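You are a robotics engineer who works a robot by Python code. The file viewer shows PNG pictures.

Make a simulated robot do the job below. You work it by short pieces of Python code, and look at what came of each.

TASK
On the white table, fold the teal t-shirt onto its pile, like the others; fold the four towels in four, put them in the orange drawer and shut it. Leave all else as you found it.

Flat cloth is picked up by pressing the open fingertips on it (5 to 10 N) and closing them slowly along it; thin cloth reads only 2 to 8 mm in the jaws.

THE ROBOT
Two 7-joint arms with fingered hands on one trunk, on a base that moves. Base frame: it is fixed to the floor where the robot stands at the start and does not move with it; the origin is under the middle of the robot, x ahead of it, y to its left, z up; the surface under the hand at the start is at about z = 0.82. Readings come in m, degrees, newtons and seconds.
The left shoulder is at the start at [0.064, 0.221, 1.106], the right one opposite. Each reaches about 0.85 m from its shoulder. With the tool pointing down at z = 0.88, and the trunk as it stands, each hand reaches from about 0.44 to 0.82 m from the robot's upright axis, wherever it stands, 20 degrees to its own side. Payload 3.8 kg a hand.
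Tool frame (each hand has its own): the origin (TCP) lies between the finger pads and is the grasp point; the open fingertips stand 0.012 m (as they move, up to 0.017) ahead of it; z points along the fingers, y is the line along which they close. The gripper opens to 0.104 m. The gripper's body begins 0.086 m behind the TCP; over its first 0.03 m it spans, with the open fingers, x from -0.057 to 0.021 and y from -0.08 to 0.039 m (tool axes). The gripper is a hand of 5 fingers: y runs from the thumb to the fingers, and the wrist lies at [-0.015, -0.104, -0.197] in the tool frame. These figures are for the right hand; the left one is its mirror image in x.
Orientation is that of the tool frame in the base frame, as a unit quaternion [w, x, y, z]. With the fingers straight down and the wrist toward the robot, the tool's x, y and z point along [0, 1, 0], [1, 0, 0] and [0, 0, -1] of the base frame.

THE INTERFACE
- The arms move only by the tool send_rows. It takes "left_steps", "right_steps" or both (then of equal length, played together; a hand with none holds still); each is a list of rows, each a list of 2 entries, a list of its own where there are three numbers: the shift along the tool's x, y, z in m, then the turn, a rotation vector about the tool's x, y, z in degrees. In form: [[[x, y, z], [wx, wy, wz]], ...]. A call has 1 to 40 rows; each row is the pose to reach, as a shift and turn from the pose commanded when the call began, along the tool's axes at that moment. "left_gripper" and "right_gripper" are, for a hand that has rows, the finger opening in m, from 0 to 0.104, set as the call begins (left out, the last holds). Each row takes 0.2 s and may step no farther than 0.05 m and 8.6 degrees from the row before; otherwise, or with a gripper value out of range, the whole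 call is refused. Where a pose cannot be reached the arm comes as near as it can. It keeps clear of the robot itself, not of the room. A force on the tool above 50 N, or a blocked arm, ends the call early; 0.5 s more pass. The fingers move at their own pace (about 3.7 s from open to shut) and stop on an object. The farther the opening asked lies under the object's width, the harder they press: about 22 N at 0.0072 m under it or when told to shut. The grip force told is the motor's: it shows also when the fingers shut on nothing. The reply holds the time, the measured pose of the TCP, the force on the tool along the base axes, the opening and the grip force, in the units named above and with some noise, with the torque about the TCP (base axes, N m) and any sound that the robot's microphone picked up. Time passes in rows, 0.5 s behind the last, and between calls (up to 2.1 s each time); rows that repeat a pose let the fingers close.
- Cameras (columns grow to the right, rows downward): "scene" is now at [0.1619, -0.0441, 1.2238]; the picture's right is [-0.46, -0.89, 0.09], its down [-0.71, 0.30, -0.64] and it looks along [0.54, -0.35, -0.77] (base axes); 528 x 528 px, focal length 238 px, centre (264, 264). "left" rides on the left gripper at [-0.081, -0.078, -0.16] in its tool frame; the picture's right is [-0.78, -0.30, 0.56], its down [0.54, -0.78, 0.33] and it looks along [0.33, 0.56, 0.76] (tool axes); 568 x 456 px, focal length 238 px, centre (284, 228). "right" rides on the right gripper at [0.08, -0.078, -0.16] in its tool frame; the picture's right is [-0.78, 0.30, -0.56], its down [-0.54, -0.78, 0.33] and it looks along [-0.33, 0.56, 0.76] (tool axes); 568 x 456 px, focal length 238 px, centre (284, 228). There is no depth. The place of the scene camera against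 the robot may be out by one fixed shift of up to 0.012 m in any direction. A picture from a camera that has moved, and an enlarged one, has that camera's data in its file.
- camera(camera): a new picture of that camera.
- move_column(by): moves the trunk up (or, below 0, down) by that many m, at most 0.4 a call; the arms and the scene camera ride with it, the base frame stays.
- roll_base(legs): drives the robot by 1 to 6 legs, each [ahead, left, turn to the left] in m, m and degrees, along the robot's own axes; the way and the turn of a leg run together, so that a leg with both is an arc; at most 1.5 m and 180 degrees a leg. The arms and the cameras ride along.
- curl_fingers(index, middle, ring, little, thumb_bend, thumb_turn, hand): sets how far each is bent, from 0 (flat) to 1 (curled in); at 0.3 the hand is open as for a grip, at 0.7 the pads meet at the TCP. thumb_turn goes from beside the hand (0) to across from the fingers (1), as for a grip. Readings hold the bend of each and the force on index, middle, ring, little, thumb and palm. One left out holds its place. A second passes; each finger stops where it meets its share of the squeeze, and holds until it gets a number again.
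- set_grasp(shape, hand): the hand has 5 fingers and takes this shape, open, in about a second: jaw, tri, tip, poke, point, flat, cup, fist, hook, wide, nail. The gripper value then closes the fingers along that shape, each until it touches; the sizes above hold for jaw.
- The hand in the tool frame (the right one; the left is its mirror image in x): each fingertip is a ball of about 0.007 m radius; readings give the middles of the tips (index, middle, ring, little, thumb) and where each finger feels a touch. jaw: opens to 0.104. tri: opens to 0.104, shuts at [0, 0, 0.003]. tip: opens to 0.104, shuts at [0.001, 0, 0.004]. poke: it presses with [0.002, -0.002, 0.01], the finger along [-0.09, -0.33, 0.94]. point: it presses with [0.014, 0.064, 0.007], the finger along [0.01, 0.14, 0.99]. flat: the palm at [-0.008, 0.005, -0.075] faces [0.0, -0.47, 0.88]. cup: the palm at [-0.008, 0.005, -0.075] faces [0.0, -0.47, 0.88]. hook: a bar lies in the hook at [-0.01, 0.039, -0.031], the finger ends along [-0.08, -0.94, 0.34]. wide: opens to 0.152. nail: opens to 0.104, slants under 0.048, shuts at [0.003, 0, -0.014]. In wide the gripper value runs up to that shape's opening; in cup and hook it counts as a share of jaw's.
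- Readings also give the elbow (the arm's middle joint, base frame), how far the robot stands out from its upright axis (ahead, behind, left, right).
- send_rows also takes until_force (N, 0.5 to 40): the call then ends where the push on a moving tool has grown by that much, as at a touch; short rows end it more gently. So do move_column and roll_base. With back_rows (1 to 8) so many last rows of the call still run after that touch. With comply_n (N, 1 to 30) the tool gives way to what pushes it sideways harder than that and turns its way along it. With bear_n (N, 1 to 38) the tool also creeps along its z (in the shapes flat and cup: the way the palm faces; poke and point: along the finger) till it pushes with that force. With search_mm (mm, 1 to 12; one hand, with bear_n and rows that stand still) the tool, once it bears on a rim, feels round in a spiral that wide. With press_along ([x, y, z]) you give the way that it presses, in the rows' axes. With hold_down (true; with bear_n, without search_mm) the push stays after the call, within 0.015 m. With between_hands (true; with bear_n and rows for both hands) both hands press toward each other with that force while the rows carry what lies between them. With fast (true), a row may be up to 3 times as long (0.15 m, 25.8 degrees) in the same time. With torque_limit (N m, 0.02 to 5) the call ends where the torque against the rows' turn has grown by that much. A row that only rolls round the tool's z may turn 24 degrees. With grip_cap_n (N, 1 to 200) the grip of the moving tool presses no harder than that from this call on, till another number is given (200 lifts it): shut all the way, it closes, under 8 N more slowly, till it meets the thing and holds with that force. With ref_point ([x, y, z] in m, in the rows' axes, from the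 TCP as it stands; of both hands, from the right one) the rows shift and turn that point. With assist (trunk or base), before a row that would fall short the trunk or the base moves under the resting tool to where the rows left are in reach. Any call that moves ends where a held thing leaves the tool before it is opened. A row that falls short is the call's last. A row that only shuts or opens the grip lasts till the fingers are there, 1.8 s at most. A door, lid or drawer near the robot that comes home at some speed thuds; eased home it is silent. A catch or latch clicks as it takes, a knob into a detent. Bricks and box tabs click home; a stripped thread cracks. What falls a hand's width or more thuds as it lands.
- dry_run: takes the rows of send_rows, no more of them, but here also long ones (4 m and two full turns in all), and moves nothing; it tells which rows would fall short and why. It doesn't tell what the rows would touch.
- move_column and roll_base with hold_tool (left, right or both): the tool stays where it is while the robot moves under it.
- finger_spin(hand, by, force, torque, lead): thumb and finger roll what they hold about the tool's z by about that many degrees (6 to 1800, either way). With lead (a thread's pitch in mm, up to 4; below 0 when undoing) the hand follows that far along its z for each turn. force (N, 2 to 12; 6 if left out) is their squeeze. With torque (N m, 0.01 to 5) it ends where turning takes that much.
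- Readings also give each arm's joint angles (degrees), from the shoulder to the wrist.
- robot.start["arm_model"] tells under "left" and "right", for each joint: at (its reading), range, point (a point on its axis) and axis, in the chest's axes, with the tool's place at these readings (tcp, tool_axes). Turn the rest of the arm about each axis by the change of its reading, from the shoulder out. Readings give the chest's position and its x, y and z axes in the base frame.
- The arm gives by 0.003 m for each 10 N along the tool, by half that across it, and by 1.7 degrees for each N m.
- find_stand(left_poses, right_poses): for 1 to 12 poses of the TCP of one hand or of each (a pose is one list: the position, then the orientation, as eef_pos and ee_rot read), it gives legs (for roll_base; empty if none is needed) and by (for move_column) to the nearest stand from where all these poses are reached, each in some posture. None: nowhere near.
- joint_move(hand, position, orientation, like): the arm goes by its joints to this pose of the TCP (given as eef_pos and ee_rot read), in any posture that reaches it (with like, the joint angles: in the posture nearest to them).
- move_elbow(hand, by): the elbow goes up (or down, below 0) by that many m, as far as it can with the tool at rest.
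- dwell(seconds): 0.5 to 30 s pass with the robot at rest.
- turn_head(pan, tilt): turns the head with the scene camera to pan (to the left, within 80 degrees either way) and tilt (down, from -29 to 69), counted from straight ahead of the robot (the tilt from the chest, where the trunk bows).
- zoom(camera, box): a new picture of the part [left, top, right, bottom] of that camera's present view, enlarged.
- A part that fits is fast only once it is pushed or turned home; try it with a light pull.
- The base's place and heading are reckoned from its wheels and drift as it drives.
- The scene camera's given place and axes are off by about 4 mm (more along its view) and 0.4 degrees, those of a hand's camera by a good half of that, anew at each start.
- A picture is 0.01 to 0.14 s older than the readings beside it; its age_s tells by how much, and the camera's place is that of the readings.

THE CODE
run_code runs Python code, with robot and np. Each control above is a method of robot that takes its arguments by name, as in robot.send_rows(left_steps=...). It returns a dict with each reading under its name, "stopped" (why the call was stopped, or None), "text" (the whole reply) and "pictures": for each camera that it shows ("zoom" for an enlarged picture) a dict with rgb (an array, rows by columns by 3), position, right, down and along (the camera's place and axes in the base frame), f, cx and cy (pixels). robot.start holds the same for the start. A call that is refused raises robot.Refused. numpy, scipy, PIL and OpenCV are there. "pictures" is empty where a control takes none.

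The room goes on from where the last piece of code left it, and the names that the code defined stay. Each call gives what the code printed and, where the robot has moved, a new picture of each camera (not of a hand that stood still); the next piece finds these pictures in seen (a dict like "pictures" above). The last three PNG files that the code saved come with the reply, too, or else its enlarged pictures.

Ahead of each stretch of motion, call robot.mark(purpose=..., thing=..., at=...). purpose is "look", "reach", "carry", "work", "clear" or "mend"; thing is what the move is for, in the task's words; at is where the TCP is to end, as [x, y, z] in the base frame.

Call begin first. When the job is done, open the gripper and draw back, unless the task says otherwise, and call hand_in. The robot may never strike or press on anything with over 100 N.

Request:
begin()

```text
The code runs in /workdir/runs/start0.
time_s: 0.0
left_eef_pos: [0.5293, -0.0301, 1.1323]
left_ee_rot: [0.002, 0.704, 0.71, -0.002]
left_force: [0.0, 0.0, 0.0]
left_torque: [0.0, 0.0, 0.0]
left_opening: 0.1036
left_finger_force: 0.1
left_shape: jaw
left_bend: [0.3, 0.3, 0.3, 0.3, 0.3, 0.97]
left_finger forces: [0.0, 0.1, 0.0, 0.0, 0.0, 0.0]
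left_fingertips: [[-0.0061, 0.0577, 0.0028], [0.0108, 0.0599, 0.004], [0.0279, 0.0599, 0.0002], [0.0433, 0.0576, -0.0187], [0.0, -0.0587, 0.0015]]
left_joint angles: [121.4, 16.9, -76.5, 88.7, 73.8, -97.9, 69.3]
left_elbow: [0.3311, 0.2791, 1.2129]
right_eef_pos: [0.3624, -0.4848, 0.9273]
right_ee_rot: [0.001, 0.708, 0.707, -0.003]
right_force: [0.0, 0.0, 0.0]
right_torque: [0.0, 0.0, 0.0]
right_opening: 0.1036
right_finger_force: 0.1
right_shape: jaw
right_bend: [0.3, 0.3, 0.3, 0.3, 0.3, 0.97]
right_finger forces: [0.0, 0.0, 0.1, 0.1, 0.1, 0.1]
right_fingertips: [[0.0067, 0.0579, 0.0034], [-0.0105, 0.0583, 0.0044], [-0.028, 0.0589, 0.0006], [-0.0428, 0.0569, -0.0193], [0.0, -0.0587, 0.002]]
right_joint angles: [-19.8, 47.7, 60.0, 125.2, 70.2, -88.4, -3.0]
right_elbow: [-0.014, -0.454, 0.946]
trunk travel left (down, up): [-0.188, 0.269]
robot x, y, heading: [-0.0013, 0.0014, 0.0]
stands out: [0.6, 0.32, 0.35, 0.54]
chest position: [0.0248, 0.0, 1.1128]
chest axes: [[0.9821, 0.0001, -0.1884], [0.0, 1.0, 0.0001], [0.1884, -0.0001, 0.9821]]
head pan, tilt: [-27.7, 40.6]
at 0 s; pictures: scene, right, left
```

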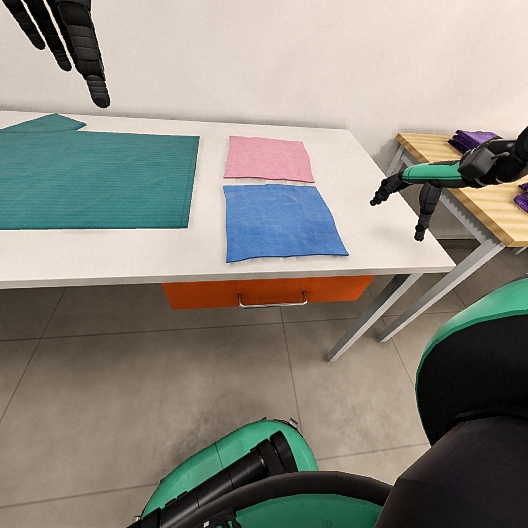

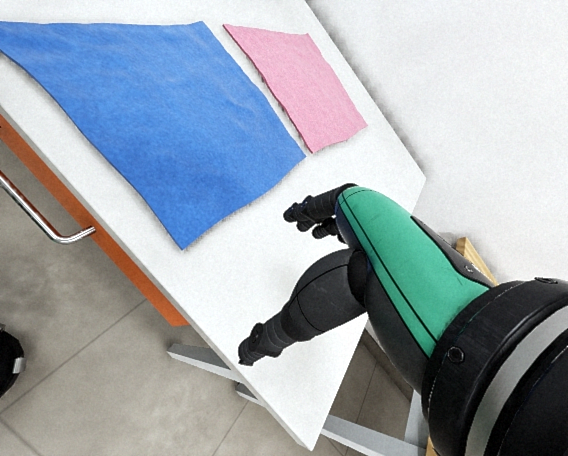

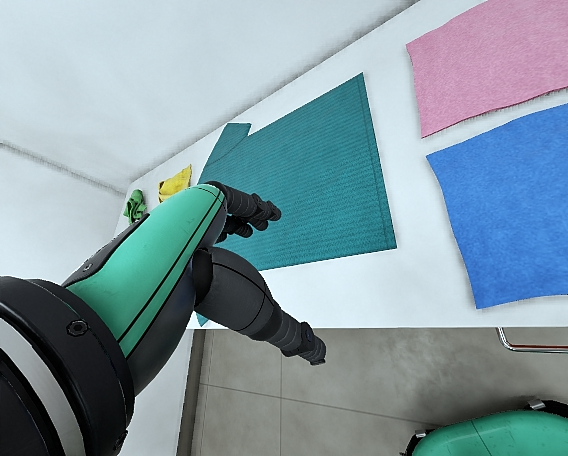

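```python
import numpy as np, json
s=robot.start
for k,v in s.items():
    if k=='pictures':
        for c,p in v.items():
            print(c,{kk:(vv if kk!='rgb' else vv.shape) for kk,vv in p.items()})
    elif k!='text': print(k,v)
print([m for m in dir(robot) if not m.startswith('_')])
```

```text
stopped None
time_s 0.0
left_eef_pos [0.5293, -0.0301, 1.1323]
left_ee_rot [0.002, 0.704, 0.71, -0.002]
left_force [0.0, 0.0, 0.0]
left_torque [0.0, 0.0, 0.0]
left_opening 0.1036
left_finger_force 0.1
left_shape jaw
left_bend [0.3, 0.3, 0.3, 0.3, 0.3, 0.97]
left_finger forces [0.0, 0.1, 0.0, 0.0, 0.0, 0.0]
left_fingertips [[-0.0061, 0.0577, 0.0028], [0.0108, 0.0599, 0.004], [0.0279, 0.0599, 0.0002], [0.0433, 0.0576, -0.0187], [0.0, -0.0587, 0.0015]]
left_joint angles [121.4, 16.9, -76.5, 88.7, 73.8, -97.9, 69.3]
left_elbow [0.3311, 0.2791, 1.2129]
right_eef_pos [0.3624, -0.4848, 0.9273]
right_ee_rot [0.001, 0.708, 0.707, -0.003]
right_force [0.0, 0.0, 0.0]
right_torque [0.0, 0.0, 0.0]
right_opening 0.1036
right_finger_force 0.1
right_shape jaw
right_bend [0.3, 0.3, 0.3, 0.3, 0.3, 0.97]
right_finger forces [0.0, 0.0, 0.1, 0.1, 0.1, 0.1]
right_fingertips [[0.0067, 0.0579, 0.0034], [-0.0105, 0.0583, 0.0044], [-0.028, 0.0589, 0.0006], [-0.0428, 0.0569, -0.0193], [0.0, -0.0587, 0.002]]
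right_joint angles [-19.8, 47.7, 60.0, 125.2, 70.2, -88.4, -3.0]
right_elbow [-0.014, -0.454, 0.946]
trunk travel left (down, up) [-0.188, 0.269]
robot x, y, heading [-0.0013, 0.0014, 0.0]
stands out [0.6, 0.32, 0.35, 0.54]
chest position [0.0248, 0.0, 1.1128]
chest axes [[0.9821, 0.0001, -0.1884], [0.0, 1.0, 0.0001], [0.1884, -0.0001, 0.9821]]
head pan, tilt [-27.7, 40.6]
scene {'position': array([ 0.1619, -0.0441,  1.2238]), 'right': array([-0.456 , -0.8857,  0.0874]), 'down': array([-0.7093,  0.3023, -0.6368]), 'along': array([ 0.5376, -0.3523, -0.766 ]), 'f': 237.7, 'cx': 264.0, 'cy': 264.0, 'age_s': 0.091, 'rgb': (528, 528, 3)}
right {'position': array([ 0.2844, -0.404 ,  1.0874]), 'right': array([ 0.2988, -0.7735,  0.559 ]), 'down': array([-0.7794, -0.5358, -0.3247]), 'along': array([ 0.5507, -0.3387, -0.7629]), 'f': 238.1, 'cx': 284.0, 'cy': 228.0, 'age_s': 0.115, 'rgb': (456, 568, 3)}
left {'position': array([ 0.4519, -0.1101,  1.2936]), 'right': array([-0.2897, -0.7816, -0.5524]), 'down': array([-0.7822,  0.526 , -0.334 ]), 'along': array([ 0.5516,  0.3354, -0.7636]), 'f': 238.1, 'cx': 284.0, 'cy': 228.0, 'age_s': 0.112, 'rgb': (456, 568, 3)}
arm_model {'left': {'at': [121.4, 16.92, -76.51, 88.65, 73.84, -97.95, 69.3], 'range': [[-66.0, 170.0], [-23.0, 147.0], [-147.0, 147.0], [2.0, 144.0], [-164.0, 164.0], [-115.0, 115.0], [-172.0, 172.0]], 'point': [[0.0397, 0.1522, 0.0002], [0.0397, 0.2212, 0.0002], [0.1112, 0.2467, 0.0439], [0.2817, 0.2787, 0.1561], [0.3203, 0.1911, 0.2082], [0.3514, -0.0149, 0.2881], [0.3922, -0.0148, 0.2512]], 'axis': [[0.0, -1.0, 0.0001], [-0.5212, 0.0001, 0.8534], [-0.8165, -0.291, -0.4986], [0.5648, -0.2233, -0.7945], [-0.1391, 0.9232, -0.3583], [-0.6241, -0.3626, -0.6921], [-0.7422, -0.0015, 0.6701]], 'slides': [False, False, False, False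, False, False, False], 'tcp': [0.4914, -0.0299, 0.1143], 'tool_axes': [[-0.0077, 1.0, -0.0063], [0.9818, 0.0088, 0.1895], [0.1895, -0.0047, -0.9819]]}, 'right': {'at': [-19.82, 47.73, 60.03, 125.18, 70.16, -88.39, -2.98], 'range': [[-66.0, 170.0], [-23.0, 147.0], [-147.0, 147.0], [2.0, 144.0], [-164.0, 164.0], [-115.0, 115.0], [-172.0, 172.0]], 'point': [[0.0397, -0.152, 0.0002], [0.0397, -0.221, 0.0002], [0.0197, -0.2858, -0.0552], [-0.0066, -0.4543, -0.1717], [0.0724, -0.4874, -0.1041], [0.227, -0.4985, 0.0563], [0.2676, -0.4988, 0.0192]], 'axis': [[0.0, -1.0, 0.0001], [-0.9408, 0.0001, 0.3389], [-0.228, -0.74, -0.6328], [-0.6898, -0.3359, 0.6414], [0.6931, -0.05, 0.7192], [-0.037, -0.9987, -0.0337], [0.7391, -0.0046, -0.6736]], 'slides': [False, False, False, False, False, False, False], 'tcp': [0.3661, -0.4846, -0.1184], 'tool_axes': [[0.0019, 1.0, -0.0047], [0.9828, -0.001, 0.1849], [0.1849, -0.005, -0.9828]]}}
['Refused', 'start']
at 0 s; pictures: none, as the robot has not moved
```

```python
from PIL import Image
from scipy.spatial.transform import Rotation as R
P={}
def keep(name,p):
    P[name]=p; return p
def ray(p,u,v):
    d=p['along']+p['right']*(u-p['cx'])/p['f']+p['down']*(v-p['cy'])/p['f']
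    return np.array(p['position']),d/np.linalg.norm(d)
def onz(p,u,v,z=0.82):
    o,d=ray(p,u,v); return o+d*(z-o[2])/d[2]
def proj(p,X):
    d=np.array(X)-p['position']; z=d@p['along']
    return np.array([p['cx']+p['f']*(d@p['right'])/z,p['cy']+p['f']*(d@p['down'])/z])
def tri(obs):
    A=np.zeros((3,3));b=np.zeros(3)
    for p,u,v in obs:
        o,d=ray(p,u,v);M=np.eye(3)-np.outer(d,d);A+=M;b+=M@o
    X=np.linalg.solve(A,b)
    return X,[np.round(proj(p,X)-[u,v],1) for p,u,v in obs]
def save(p,name,scale=1):
    im=Image.fromarray(p['rgb'] if isinstance(p,dict) else p)
    if scale!=1: im=im.resize((int(im.width*scale),int(im.height*scale)),Image.LANCZOS)
    im.save(name)
for c,p in robot.start['pictures'].items(): keep('s_'+c,p)
robot.mark(purpose='look',thing='white table',at=[0.53,-0.03,1.13])
r=robot.turn_head(pan=35,tilt=35)
print(r['text'])
p=keep('h1',robot.camera(camera='scene')['pictures']['scene'])
save(p,'h1.png',2)
```

```text
time_s: 1.7
left_eef_pos: [0.5293, -0.0301, 1.1323]
left_ee_rot: [0.002, 0.704, 0.71, -0.001]
left_force: [-0.1, 0.0, 0.0]
left_torque: [0.0, -0.01, 0.0]
left_opening: 0.1036
left_finger_force: 0.0
left_shape: jaw
left_bend: [0.3, 0.3, 0.3, 0.3, 0.3, 0.97]
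left_finger forces: [0.0, 0.0, 0.0, 0.0, 0.0, 0.0]
left_fingertips: [[-0.0061, 0.0577, 0.0028], [0.0108, 0.0599, 0.004], [0.0279, 0.0599, 0.0002], [0.0433, 0.0576, -0.0187], [0.0, -0.0587, 0.0015]]
left_joint angles: [121.4, 16.9, -76.5, 88.7, 73.8, -97.9, 69.3]
left_elbow: [0.3311, 0.2791, 1.2129]
right_eef_pos: [0.3624, -0.4848, 0.9273]
right_ee_rot: [0.001, 0.708, 0.707, -0.003]
right_force: [-0.1, 0.0, 0.2]
right_torque: [0.0, 0.0, 0.0]
right_opening: 0.1036
right_finger_force: 0.0
right_shape: jaw
right_bend: [0.3, 0.3, 0.3, 0.3, 0.3, 0.97]
right_finger forces: [0.0, 0.0, 0.1, 0.0, 0.0, 0.1]
right_fingertips: [[0.0067, 0.0579, 0.0034], [-0.0105, 0.0583, 0.0044], [-0.028, 0.0589, 0.0006], [-0.0428, 0.0569, -0.0193], [0.0, -0.0587, 0.002]]
right_joint angles: [-19.8, 47.7, 60.0, 125.2, 70.2, -88.4, -3.0]
right_elbow: [-0.014, -0.454, 0.946]
trunk travel left (down, up): [-0.188, 0.269]
robot x, y, heading: [-0.0013, 0.0014, 0.0]
stands out: [0.6, 0.32, 0.35, 0.54]
chest position: [0.0248, 0.0, 1.1128]
chest axes: [[0.9821, 0.0001, -0.1884], [0.0, 1.0, 0.0001], [0.1884, -0.0001, 0.9821]]
head pan, tilt: [34.8, 35.0]
at 2 s; pictures: scene, h1.png
```

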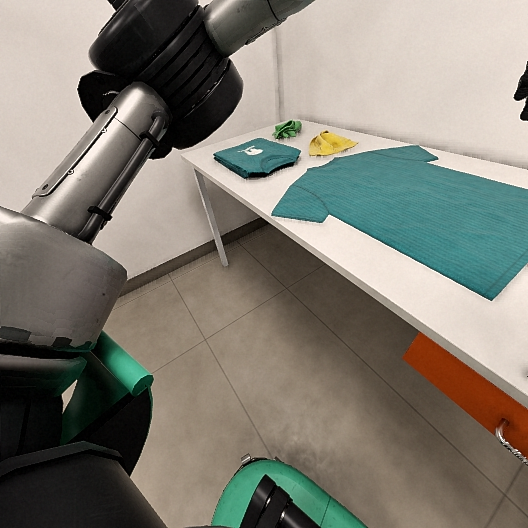

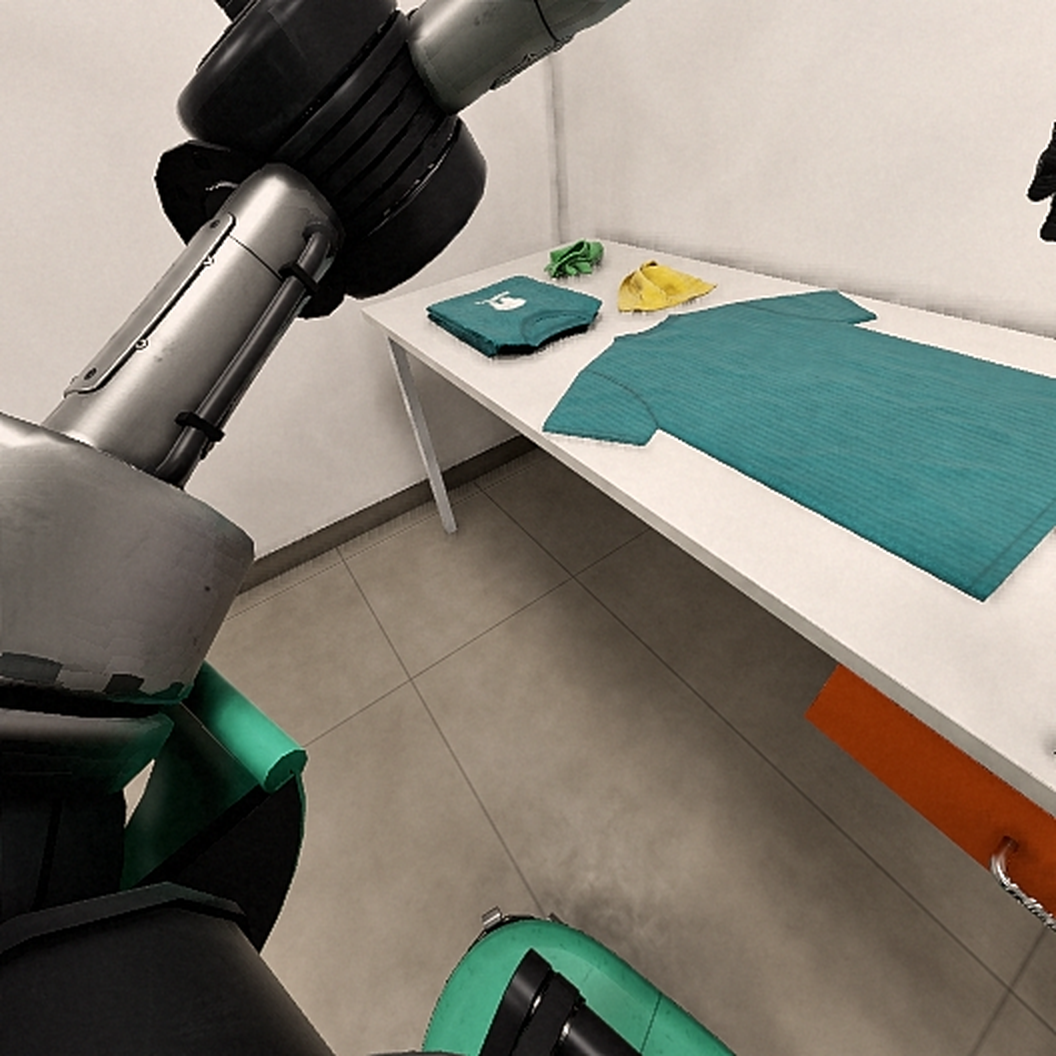

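```python
z=keep('z_pile',robot.zoom(camera='scene',box=[205,105,315,215])['pictures']['zoom'])
print({k:v for k,v in z.items() if k!='rgb'}, z['rgb'].shape)
save(z,'a.png',1.5)
z=keep('z_crump',robot.zoom(camera='scene',box=[265,95,365,195])['pictures']['zoom'])
save(z,'b.png',1.5)
z=keep('z_shirt',robot.zoom(camera='scene',box=[260,70,528,338])['pictures']['zoom'])
save(z,'c.png',1.5)
p=P['h1']
for n,(u,v) in dict(tableNL=(181,155),tableFL=(300,119),sl_n1=(272,215),sl_n2=(322,222),armpit=(329,214),hemN=(492,300),neckN=(307,168),neckF=(335,159),slF1=(417,145),slF2=(438,159),armpitF=(426,163),pileA=(214,154),pileB=(245,178),pileC=(300,152),pileD=(262,138),yel=(330,145),green=(287,130),edge=(528,409)).items():
    print(n,onz(p,u,v).round(3))
p=P['s_scene']
for n,(u,v) in dict(hemN=(187,228),hemF=(200,136),pink1=(230,136),pink2=(302,141),pink3=(314,182),pink4=(223,177),b1=(223,186),b2=(315,186),b3=(349,255),b4=(226,262),tNR=(453,266),tFR=(348,129),tN=(0,281),tF=(0,110)).items():
    print(n,onz(p,u,v).round(3))
```

```text
{'position': array([0.1611, 0.0563, 1.2336]), 'right': array([ 0.5612, -0.8207, -0.1077]), 'down': array([-0.6169, -0.3279, -0.7155]), 'along': array([ 0.5519,  0.468 , -0.6903]), 'f': 1141.1, 'cx': 283.2, 'cy': 763.2, 'age_s': 0.117} (528, 528, 3)
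tableNL [0.975 1.209 0.82 ]
tableFL [1.712 0.889 0.82 ]
sl_n1 [0.689 0.441 0.82 ]
sl_n2 [0.72  0.285 0.82 ]
armpit [0.768 0.283 0.82 ]
hemN [ 0.618 -0.113  0.82 ]
neckN [1.048 0.501 0.82 ]
neckF [1.171 0.431 0.82 ]
slF1 [1.42  0.163 0.82 ]
slF2 [1.289 0.067 0.82 ]
armpitF [1.238 0.099 0.82 ]
pileA [1.045 1.03  0.82 ]
pileB [0.875 0.694 0.82 ]
pileC [1.199 0.614 0.82 ]
pileD [1.327 0.921 0.82 ]
yel [1.323 0.518 0.82 ]
green [1.488 0.854 0.82 ]
edge [ 0.426 -0.157  0.82 ]
hemN [ 0.621 -0.108  0.82 ]
hemF [ 1.104 -0.294  0.82 ]
pink1 [ 1.075 -0.404  0.82 ]
pink2 [ 0.957 -0.666  0.82 ]
pink3 [ 0.687 -0.536  0.82 ]
pink4 [ 0.807 -0.273  0.82 ]
b1 [ 0.761 -0.255  0.82 ]
b2 [ 0.666 -0.525  0.82 ]
b3 [ 0.39  -0.431  0.82 ]
b4 [ 0.483 -0.155  0.82 ]
tNR [ 0.259 -0.65   0.82 ]
tFR [ 1.005 -0.949  0.82 ]
tN [0.603 0.246 0.82 ]
tF [1.51  0.346 0.82 ]
at 2 s; pictures: a.png, b.png, c.png
```

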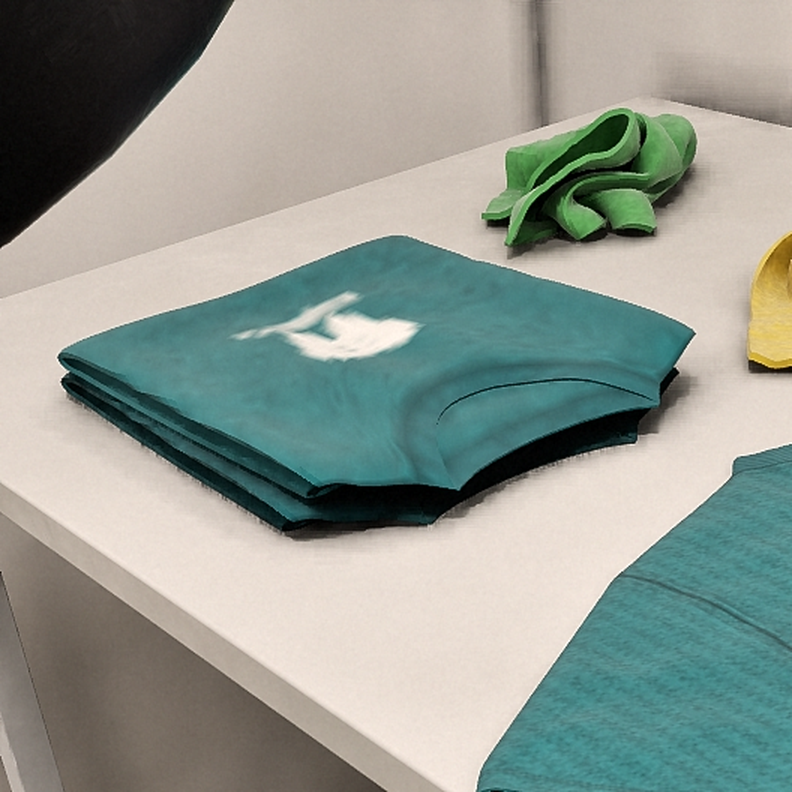

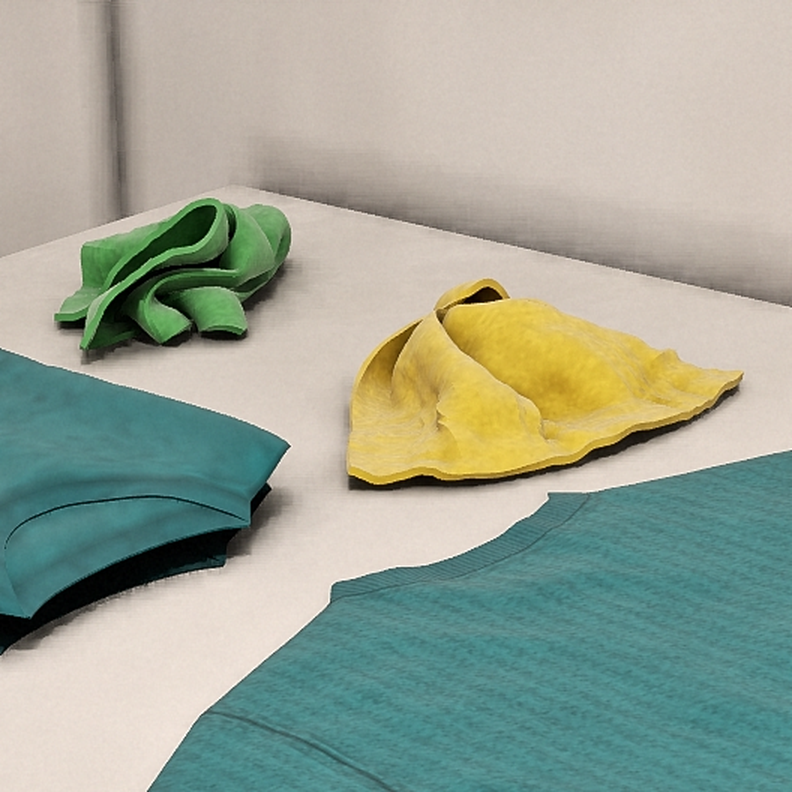

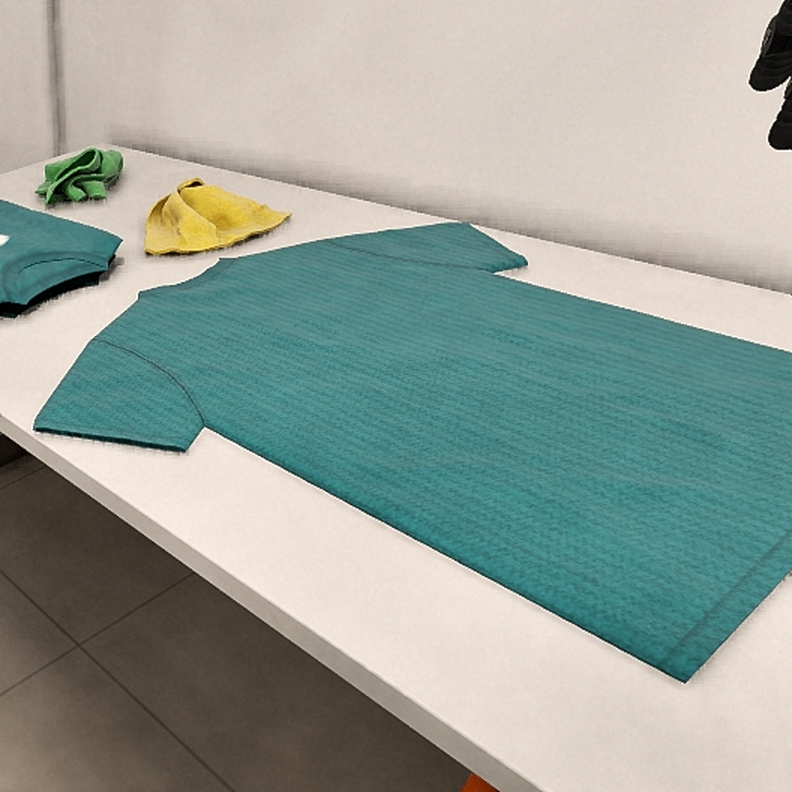

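```python
import cv2
S,L_,R_=P['s_scene'],P['s_left'],P['s_right']
print(tri([(S,187,228),(L_,397,248),(P['h1'],492,300)]))
print(tri([(S,200,136),(L_,362,72)]))
print(tri([(S,226,262),(L_,477,309)]))
print(tri([(S,349,255),(R_,183,250)]))
print(tri([(S,315,186),(R_,305,157)]))
print(tri([(S,453,266),(R_,311,450)]))
print(tri([(S,348,129),(R_,426,177)]))
# table frame: a = depth (away from robot), b = along the edge to the left
class TF: pass
T=TF(); T.o=np.array([0.259,-0.65]); T.ang=np.arctan2(-0.359,0.933); T.z=0.82
def Tax(): 
    return np.array([np.cos(T.ang),np.sin(T.ang)]),np.array([-np.sin(T.ang),np.cos(T.ang)])
def t2b(a,b,z=None):
    ea,eb=Tax(); xy=T.o+a*ea+b*eb
    return np.array([xy[0],xy[1],T.z if z is None else z])
def b2t(X):
    ea,eb=Tax(); d=np.array(X[:2])-T.o
    return np.array([d@ea,d@eb]+list(X[2:3]))
def ortho(p,a0=-0.1,a1=0.9,b0=-0.1,b1=2.1,z=None,res=0.002,grid=0.1,raw=False):
    z=T.z if z is None else z
    W=int(round((b1-b0)/res));H=int(round((a1-a0)/res))
    bb=b1-(np.arange(W)+.5)*res; aa=a1-(np.arange(H)+.5)*res
    B,A=np.meshgrid(bb,aa); ea,eb=Tax()
    X=np.stack([T.o[0]+A*ea[0]+B*eb[0],T.o[1]+A*ea[1]+B*eb[1],np.full_like(A,z)],-1)-p['position']
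    zz=X@p['along']; zz=np.where(zz<1e-3,np.nan,zz)
    u=p['cx']+p['f']*(X@p['right'])/zz-0.5; v=p['cy']+p['f']*(X@p['down'])/zz-0.5
    im=cv2.remap(p['rgb'],np.nan_to_num(u,nan=-9).astype(np.float32),np.nan_to_num(v,nan=-9).astype(np.float32),cv2.INTER_CUBIC)
    if raw: return im
    return gridify(im,a0,a1,b0,b1,res,grid)
def gridify(im,a0,a1,b0,b1,res,grid):
    im=im.copy(); ov=im.copy(); H,W=im.shape[:2]
    for a in np.arange(np.ceil(a0/grid-1e-6)*grid,a1+1e-6,grid):
        y=int(round((a1-a)/res)); cv2.line(ov,(0,y),(W,y),(255,0,0),1); cv2.putText(im,'%.2f'%a,(2,y-2),0,0.4,(255,0,255),1);cv2.putText(ov,'%.2f'%a,(2,y-2),0,0.4,(255,0,255),1)
    for b in np.arange(np.ceil(b0/grid-1e-6)*grid,b1+1e-6,grid):
        x=int(round((b1-b)/res)); cv2.line(ov,(x,0),(x,H),(255,0,0),1); cv2.putText(im,'%.2f'%b,(x+2,12),0,0.4,(255,0,255),1);cv2.putText(ov,'%.2f'%b,(x+2,12),0,0.4,(255,0,255),1)
    return cv2.addWeighted(im,0.7,ov,0.3,0)
save(ortho(P['h1']),'a.png'); save(ortho(S),'b.png'); save(ortho(L_),'c.png')
```

```text
(array([ 0.60343423, -0.10652027,  0.83438675]), [array([0.2, 0.2]), array([0.2, 0.1]), array([-0.3, -0.5])])
(array([ 1.05557908, -0.27830222,  0.84110526]), [array([-0.8,  0. ]), array([ 1.1, -0.7])])
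(array([ 0.4694287 , -0.15082986,  0.83730547]), [array([ 0.1, -0. ]), array([-0.3,  0.1])])
(array([ 0.37666578, -0.41770291,  0.83330015]), [array([1.5, 1.8]), array([ 1.8, -4.9])])
(array([ 0.6494205 , -0.51415892,  0.82131903]), [array([0.3, 3.2]), array([ 3.6, -4. ])])
(array([ 0.25246157, -0.63113793,  0.83677105]), [array([2.6, 0.1]), array([-2.2, -5.4])])
(array([ 1.0264857 , -0.97245817,  0.79927199]), [array([-0.8,  2.3]), array([ 3.1, -1.3])])
at 2 s; pictures: a.png, b.png, c.png
```

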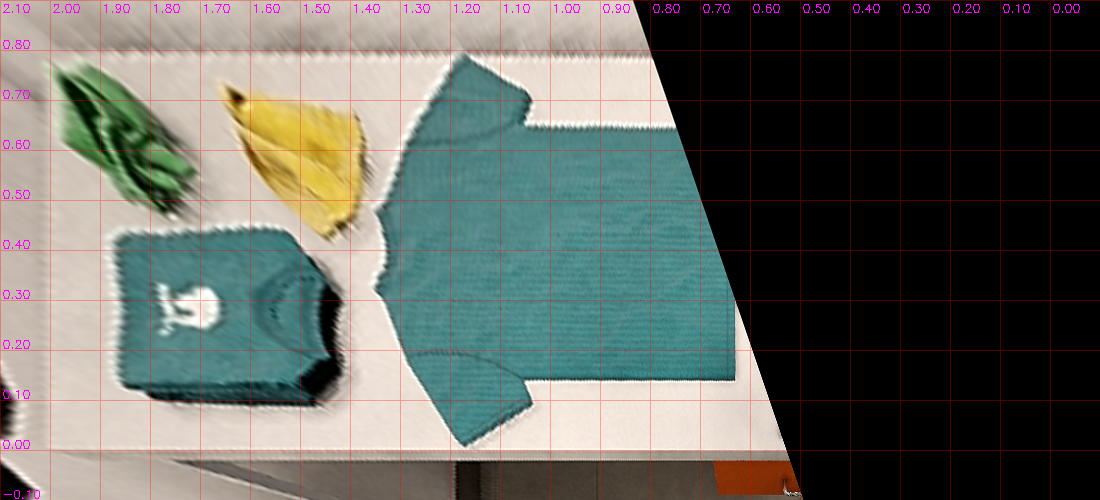

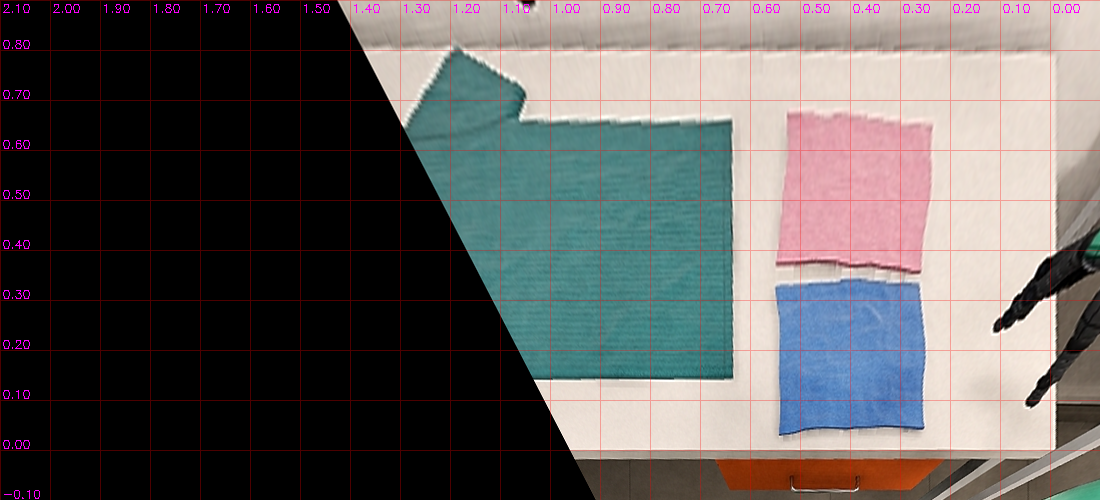

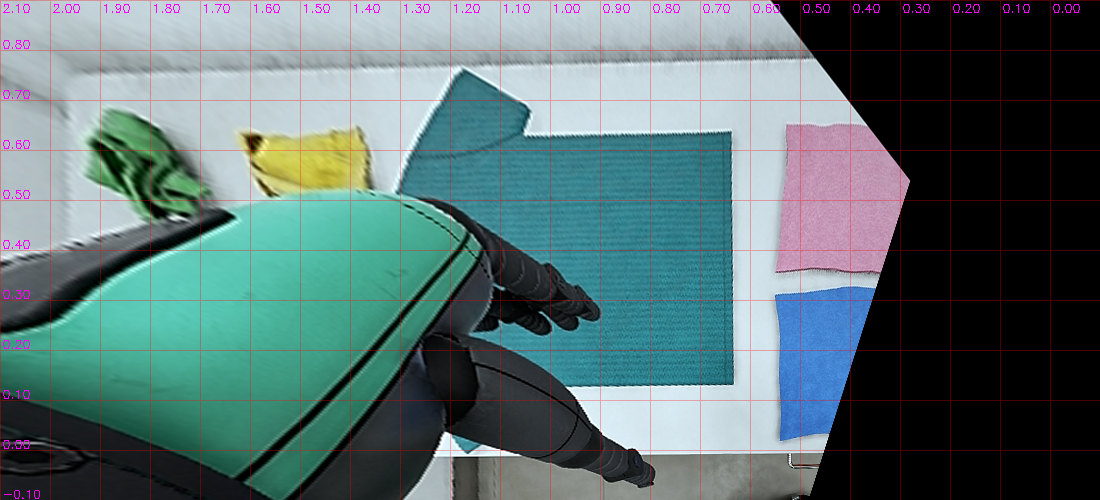

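```python
ST=dict(robot.start)
def q2R(q): return R.from_quat([q[1],q[2],q[3],q[0]])
def R2q(r):
    q=r.as_quat(); return [float(q[3]),float(q[0]),float(q[1]),float(q[2])]
RD=R.from_matrix(np.array([[0,1,0],[1,0,0],[0,0,-1]]).T)
def row(p0,R0,p,Rr):
    return [list(map(float,R0.inv().apply(np.array(p)-p0))),list(map(float,np.degrees((R0.inv()*Rr).as_rotvec())))]
p0=np.array(ST['left_eef_pos']);R0=q2R(ST['left_ee_rot'])
for x,tilt in [(0.8,0),(0.85,0),(0.9,0),(0.95,0),(1.0,0),(0.9,25),(1.0,25)]:
    Rr=R.from_euler('y',-tilt,degrees=True)*RD
    r=robot.dry_run(left_steps=[row(p0,R0,[x,0.22,0.83],Rr)])
    print(x,tilt,r['text'])
    r=robot.find_stand(left_poses=[[x,0.22,0.83]+R2q(Rr)])
    print('   ',r['text'])
```

```text
0.8 0 left hand would fall short: row 1 (row 1: the arm is stretched; short by 0.021 m and 0.0 degrees; the last pose is in reach with the trunk moved by -0.15 m; with assist the robot looks for a place from which the rows are in reach)
left fingertips at the last pose, as now bent (base frame): [[0.858, 0.215, 0.828], [0.859, 0.232, 0.827], [0.86, 0.249, 0.831], [0.857, 0.264, 0.85], [0.741, 0.221, 0.829]]
    legs: [[0.15, 0.0, 0.0]]
by: 0.0
0.85 0 left hand would fall short: row 1 (row 1: the arm is stretched; short by 0.093 m and 0.0 degrees; the last pose is in reach with the trunk moved by -0.15 m; with assist the robot looks for a place from which the rows are in reach)
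left fingertips at the last pose, as now bent (base frame): [[0.908, 0.215, 0.828], [0.909, 0.232, 0.827], [0.91, 0.249, 0.831], [0.907, 0.264, 0.85], [0.791, 0.221, 0.829]]
    legs: [[0.15, 0.0, 0.0]]
by: -0.1
0.9 0 left hand would fall short: row 1 (row 1: the arm is stretched; short by 0.161 m and 0.0 degrees; no clear posture reaches the last pose from here; it does with the base 0.1 m ahead and 0.0 to the left and the trunk moved by -0.15; with assist the robot looks for a place from which the rows are in reach)
left fingertips at the last pose, as now bent (base frame): [[0.958, 0.215, 0.828], [0.959, 0.232, 0.827], [0.96, 0.249, 0.831], [0.957, 0.264, 0.85], [0.841, 0.221, 0.829]]
    legs: [[0.225, 0.0, 0.0]]
by: -0.1
0.95 0 left hand would fall short: row 1 (row 1: the arm is stretched; short by 0.226 m and 0.0 degrees; no clear posture reaches the last pose from here; it does with the base 0.2 m ahead and 0.0 to the left and the trunk moved by -0.15; with assist the robot looks for a place from which the rows are in reach)
left fingertips at the last pose, as now bent (base frame): [[1.008, 0.215, 0.828], [1.009, 0.232, 0.827], [1.01, 0.249, 0.831], [1.007, 0.264, 0.85], [0.891, 0.221, 0.829]]
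    legs: [[0.225, 0.0, 0.0], [0.0, 0.0, -15.0]]
by: -0.1
1.0 0 left hand would fall short: row 1 (row 1: the arm is stretched; short by 0.286 m and 0.0 degrees; no clear posture reaches the last pose from here; it does with the base 0.2 m ahead and 0.0 to the left and the trunk moved by -0.15; with assist the robot looks for a place from which the rows are in reach)
left fingertips at the last pose, as now bent (base frame): [[1.058, 0.215, 0.828], [1.059, 0.232, 0.827], [1.06, 0.249, 0.831], [1.057, 0.264, 0.85], [0.941, 0.221, 0.829]]
    legs: [[0.3, 0.075, 0.0], [0.0, 0.0, -15.0]]
by: 0.0
0.9 25 left hand would fall short: row 1 (row 1: the arm is stretched; short by 0.072 m and 3.0 degrees; the last pose is in reach with the trunk moved by -0.1 m; with assist the robot looks for a place from which the rows are in reach)
left fingertips at the last pose, as now bent (base frame): [[0.954, 0.215, 0.853], [0.955, 0.232, 0.852], [0.954, 0.249, 0.856], [0.943, 0.264, 0.872], [0.847, 0.221, 0.804]]
    legs: [[0.15, 0.0, 0.0]]
by: -0.1
1.0 25 left hand would fall short: row 1 (row 1: the arm is stretched; short by 0.209 m and 9.0 degrees; no clear posture reaches the last pose from here; it does with the base 0.2 m ahead and 0.0 to the left; with assist the robot looks for a place from which the rows are in reach)
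left fingertips at the last pose, as now bent (base frame): [[1.054, 0.215, 0.853], [1.055, 0.232, 0.853], [1.054, 0.249, 0.857], [1.043, 0.264, 0.873], [0.947, 0.221, 0.804]]
    legs: [[0.225, 0.0, 0.0]]
by: -0.1
at 2 s; pictures: scene
```

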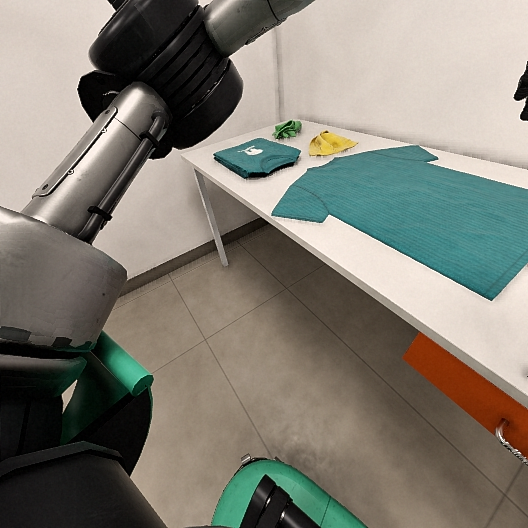

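```python
z=keep('z1',robot.zoom(camera='scene',box=[190,408,310,528])['pictures']['zoom']); save(z,'a.png',1.3)
z=keep('z2',robot.zoom(camera='left',box=[388,276,568,456])['pictures']['zoom']); save(z,'b.png',1.3)
save(S['rgb'][380:528,110:420],'c.png',3)
for (u,v) in [(310,472),(280,440),(275,420)]:
    o,d=ray(S,u,v); print(o,d)
```

```text
[ 0.1619 -0.0441  1.2238] [-0.12758873 -0.19301603 -0.9728648 ]
[ 0.1619 -0.0441  1.2238] [-0.01467095 -0.1509478  -0.98843286]
[ 0.1619 -0.0441  1.2238] [ 0.04260117 -0.16282243 -0.98573526]
at 2 s; pictures: a.png, b.png, c.png
```

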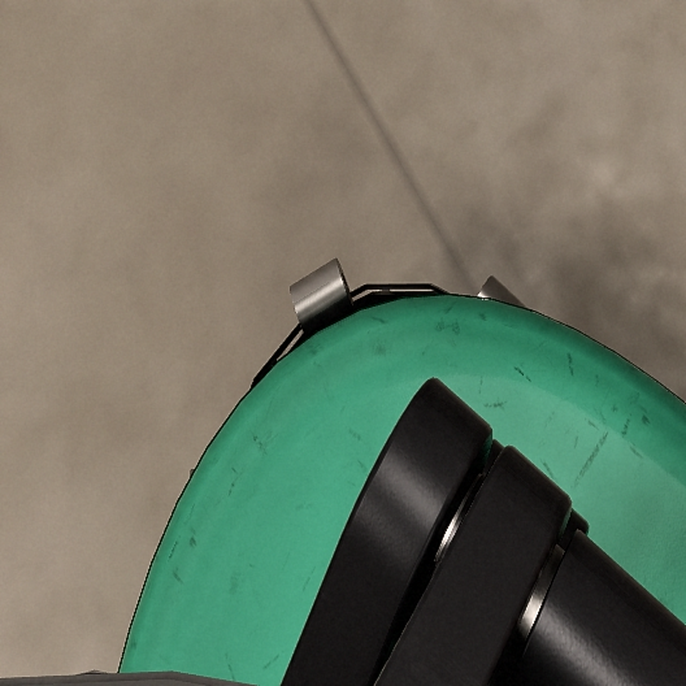

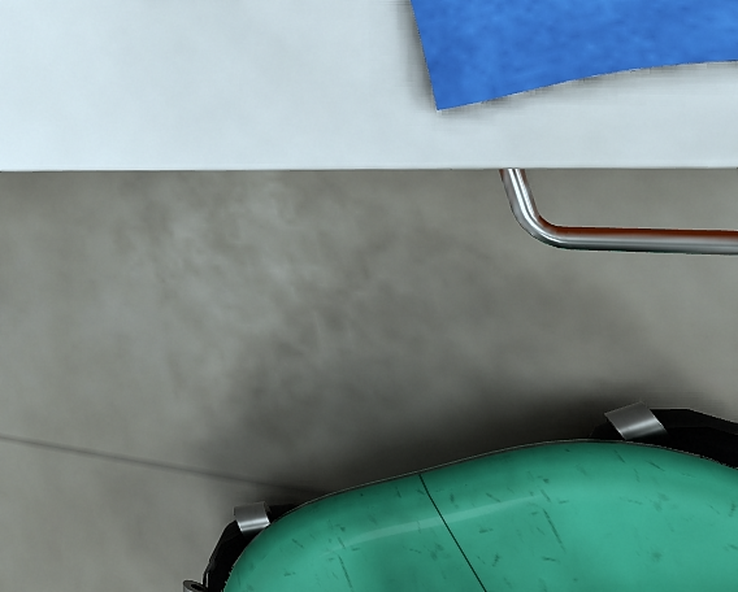

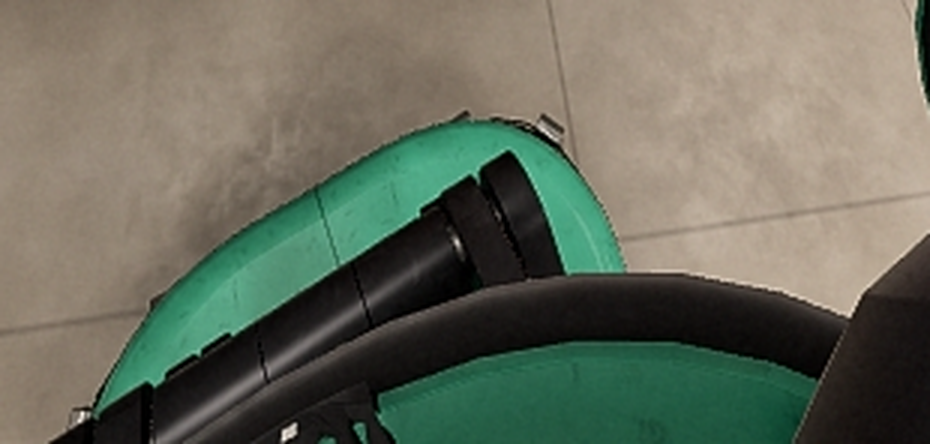

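```python
from scipy.optimize import least_squares
from scipy.spatial.transform import Slerp
from scipy.interpolate import PchipInterpolator, CubicSpline
AM=robot.start['arm_model']
def fk(h,q):
    m=AM[h]; Rm=np.eye(3); t=np.zeros(3); pts=[]
    for i in range(7):
        p=np.array(m['point'][i]); ax=np.array(m['axis'][i]); ax=ax/np.linalg.norm(ax)
        pts.append(Rm@p+t)
        Ri=cv2.Rodrigues(ax*np.radians(q[i]-m['at'][i]))[0]
        t=t+Rm@(p-Ri@p); Rm=Rm@Ri
    return Rm@np.array(m['tcp'])+t, Rm@np.array(m['tool_axes']).T, np.array(pts)
def chest(st=None):
    st=st or ST
    return np.array(st['chest position']),np.array(st['chest axes']).T
def ik(h,pos,Rr,ch,q0,elb=None,wq=0.0003):
    cp,cR=ch; pt=cR.T@(np.array(pos)-cp); Rt=cR.T@Rr.as_matrix()
    rg=np.array(AM[h]['range']); lo,hi=rg[:,0]+2,rg[:,1]-2
    q0=np.clip(q0,lo+.01,hi-.01)
    def f(q):
        p,Rm,pts=fk(h,q)
        e=[(p-pt)*10,cv2.Rodrigues(Rt.T@Rm)[0].ravel()*2,(q-q0)*wq*0.1]
        if elb is not None: e.append([((cR@pts[3]+cp)[2]-elb)*0.1])
        return np.concatenate(e)
    s=least_squares(f,q0,bounds=(lo,hi),max_nfev=60)
    p,Rm,pts=fk(h,s.x)
    return s.x,np.linalg.norm(p-pt),np.degrees(np.linalg.norm(cv2.Rodrigues(Rt.T@Rm)[0])),cR@pts[3]+cp
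for h in ('left','right'):
    p,Rm,pts=fk(h,ST[h+'_joint angles']); cp,cR=chest(); print(cR@p+cp,cR@pts[3]+cp)
qR=np.array(ST['right_joint angles'])
ch=chest()
for dz in (0,0.1):
  for y in (-0.26,-0.35):
    for x in (0.3,0.35,0.4,0.45,0.6,0.75,0.8):
        q,e,er,el=ik('right',[x,y,0.83-dz],RD,ch,qR)
        print(dz,y,x,q.round(0),round(e,3),round(er,1),el.round(2))
```

```text
[ 0.52880192 -0.0302928   1.13254125] [0.33088349 0.27861325 1.21307302]
[ 0.36201552 -0.48418836  0.92736088] [-0.01402786 -0.45418535  0.94522745]
0 -0.26 0.3 [   3.    1.   26.  142.   26. -113.  -12.] 0.052 15.0 [ 0.05 -0.24  0.81]
0 -0.26 0.35 [  -0.   17.   15.  142.   27. -102.    6.] 0.031 8.2 [ 0.04 -0.31  0.83]
0 -0.26 0.4 [ -2.  36.   7. 142.  30. -89.  24.] 0.006 1.4 [ 0.04 -0.4   0.87]
0 -0.26 0.45 [-31. 104.  23. 134.  46. -51.  73.] 0.0 0.0 [ 0.14 -0.5   1.15]
0 -0.26 0.6 [-42. 140.  24. 101.  69. -27.  73.] 0.0 0.0 [ 0.26 -0.4   1.23]
0 -0.26 0.75 [ 76.  25. -48.  49.  44. -60.  15.] 0.0 0.0 [ 0.32 -0.33  1.01]
0 -0.26 0.8 [ 91.  10. -62.  11.  62. -46.   0.] 0.009 2.3 [ 0.35 -0.25  1.07]
0 -0.35 0.3 [   0.   -0.   47.  142.   38. -109.  -26.] 0.025 7.3 [ 0.03 -0.24  0.81]
0 -0.35 0.35 [ -8.  14.  35. 142.  38. -96.  -8.] 0.008 2.2 [-0.   -0.31  0.83]
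0 -0.35 0.4 [-22.  51.  30. 137.  47. -72.  21.] 0.0 0.0 [-0.01 -0.46  0.95]
0 -0.35 0.45 [-22.  73.  24. 128.  53. -59.  35.] 0.0 0.0 [ 0.05 -0.5   1.03]
0 -0.35 0.6 [-35. 140.   9.  95.  89. -13.  52.] 0.0 0.0 [ 0.25 -0.4   1.24]
0 -0.35 0.75 [ 80.  30. -50.  39.  55. -56.   2.] 0.0 0.0 [ 0.32 -0.35  1.03]
0 -0.35 0.8 [ 88.  16. -33.  11.  42. -46. -12.] 0.016 4.2 [ 0.35 -0.28  1.07]
0.1 -0.26 0.3 [-21. -21.  23. 142.  17. -76. -32.] 0.026 3.8 [-0.06 -0.13  0.86]
0.1 -0.26 0.35 [-28.  34.   7. 142.  16. -65.  25.] 0.0 0.0 [-0.06 -0.39  0.9 ]
0.1 -0.26 0.4 [-14.  46.  -2. 134.  20. -66.  35.] 0.0 0.0 [ 0.01 -0.43  0.91]
0.1 -0.26 0.45 [  3.  53. -14. 126.  24. -65.  40.] 0.0 0.0 [ 0.07 -0.45  0.92]
0.1 -0.26 0.6 [ 59.  54. -65.  93.  40. -53.  46.] 0.0 0.0 [ 0.22 -0.44  0.99]
0.1 -0.26 0.75 [-64. 145.  34.  74.  66. -15.  71.] 0.072 7.5 [ 0.31 -0.37  1.15]
0.1 -0.26 0.8 [-64. 145.  35.  71.  65. -13.  71.] 0.107 10.6 [ 0.31 -0.37  1.15]
0.1 -0.35 0.3 [-37.  14.  31. 141.  37. -62.  -8.] 0.0 0.0 [-0.13 -0.31  0.9 ]
0.1 -0.35 0.35 [-30.  26.  26. 135.  35. -63.   3.] 0.0 0.0 [-0.08 -0.36  0.89]
0.1 -0.35 0.4 [-21.  38.  18. 128.  35. -62.  13.] 0.0 0.0 [-0.03 -0.41  0.9 ]
0.1 -0.35 0.45 [ -9.  47.   8. 120.  36. -61.  19.] 0.0 0.0 [ 0.02 -0.44  0.91]
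0.1 -0.35 0.6 [ 46.  57. -46.  88.  48. -50.  27.] 0.0 0.0 [ 0.18 -0.46  0.97]
0.1 -0.35 0.75 [-64. 145.  26.  66.  95.  -9.  43.] 0.061 6.5 [ 0.31 -0.38  1.14]
0.1 -0.35 0.8 [ 80.  17. -54.  11.  63. -33. -11.] 0.031 6.5 [ 0.34 -0.28  1.02]
at 2 s; pictures: none, as the robot has not moved
```

```python
def upd(r):
    for k,v in r.items():
        if k not in('pictures',): ST[k]=v
    for c,p in (r.get('pictures') or {}).items(): P[c]=p
    return r
def pose(h): return np.array(ST[h+'_eef_pos']),q2R(ST[h+'_ee_rot'])
def basepose():
    x,y,hd=ST['robot x, y, heading']; return np.array([x,y]),np.radians(hd)
def show(r=None):
    if r is not None and r.get('stopped'): print('STOPPED:',r['stopped'])
    if r is not None:
        for l in r['text'].split('\n'):
            if l.split(':')[0] not in ST or 'sound' in l: print('  >',l)
    for h in('left','right'):
        print(h[0].upper(),'T',b2t(ST[h+'_eef_pos']).round(4),'F',ST[h+'_force'],'open',ST[h+'_opening'],'grip',ST[h+'_finger_force'],ST[h+'_finger forces'],'elb',b2t(ST[h+'_elbow']).round(2),'q',np.round(ST[h+'_joint angles']).astype(int).tolist())
    xy,hd=basepose(); print('base T',b2t(xy).round(3),'hd',round(np.degrees(hd-T.ang),1),'chest',b2t(ST['chest position']).round(3),'pitch',round(np.degrees(np.arcsin(-ST['chest axes'][0][2])),1),'travel',ST['trunk travel left (down, up)'],'t',ST['time_s'])
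def leg_to(a,b,hd_deg):
    xy,hd=basepose(); tgt=t2b(a,b)[:2]; th=(T.ang+np.radians(hd_deg))-hd
    d=tgt-xy; c,s=np.cos(-(hd+th/2)),np.sin(-(hd+th/2))
    v=np.array([c*d[0]-s*d[1],s*d[0]+c*d[1]])/np.sinc(th/2/np.pi)
    return [float(v[0]),float(v[1]),float(np.degrees(th))]
def drive(a,b,hd=0,**k):
    r=upd(robot.roll_base(legs=[leg_to(a,b,hd)],**k)); show(r); return r
def cam(c):
    p=robot.camera(camera=c)['pictures'][c]; P[c]=p; return p
def zoomT(c,a0,a1,b0,b1,z=None,minsz=60):
    p=P[c]; z=T.z if z is None else z
    uv=np.array([proj(p,t2b(a,b,z)) for a in(a0,a1) for b in(b0,b1)])
    H,W=p['rgb'].shape[:2]
    lo=np.clip(uv.min(0)-3,0,[W,H]); hi=np.clip(uv.max(0)+3,0,[W,H])
    if (hi-lo).min()<4: return None
    for i,Mx in enumerate((W,H)):
        if hi[i]-lo[i]<minsz:
            m=np.clip((hi[i]+lo[i])/2,minsz/2,Mx-minsz/2); lo[i]=m-minsz/2; hi[i]=m+minsz/2
    return robot.zoom(camera=c,box=[int(lo[0]),int(lo[1]),int(np.ceil(hi[0])),int(np.ceil(hi[1]))])['pictures']['zoom']
def hiortho(c,a0,a1,b0,b1,z=None,res=0.001,grid=0.05,nb=2,na=1,raw=False):
    cam(c); cols=[]
    bs=np.linspace(b1,b0,nb+1); As=np.linspace(a1,a0,na+1)
    bs=b1-np.round((b1-bs)/res)*res; As=a1-np.round((a1-As)/res)*res
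    for j in range(nb):
        rows=[]
        for i in range(na):
            zp=zoomT(c,As[i+1],As[i],bs[j+1],bs[j],z) or P[c]
            rows.append(ortho(zp,As[i+1],As[i],bs[j+1],bs[j],z,res,raw=True))
        cols.append(np.vstack(rows))
    im=np.hstack(cols)
    return im if raw else gridify(im,a0,a1,b0,b1,res,grid)
robot.mark(purpose='reach',thing='teal t-shirt',at=list(map(float,t2b(0.04,1.17,0.95))))
print(leg_to(-0.57,0.91,0))
drive(-0.57,0.91,0)
upd(robot.turn_head(pan=0,tilt=30))
save(hiortho('scene',-0.1,0.85,0.5,1.5,nb=2,na=2),'a.png')
```

```text
[-0.01944527998565478, 0.40817771684662046, -21.045740812712687]
L T [-0.0381  0.8712  1.1323] F [-0.4, 0.4, -0.2] open 0.1036 grip 0.0 [0.0, 0.0, 0.0, 0.1, 0.0, 0.1] elb [-0.23  1.18  1.21] q [121, 17, -76, 89, 74, -98, 69]
R T [-0.2077  0.418   0.928 ] F [-0.1, 0.1, -0.1] open 0.1036 grip 0.1 [0.0, 0.1, 0.1, 0.1, 0.0, 0.0] elb [-0.58  0.45  0.95] q [-20, 48, 60, 125, 70, -88, -3]
base T [-0.565  0.905] hd -0.6 chest [-0.542  0.904  1.113] pitch 10.9 travel [-0.188, 0.269] t 4.7
at 6 s; pictures: scene, right, left, a.png
```

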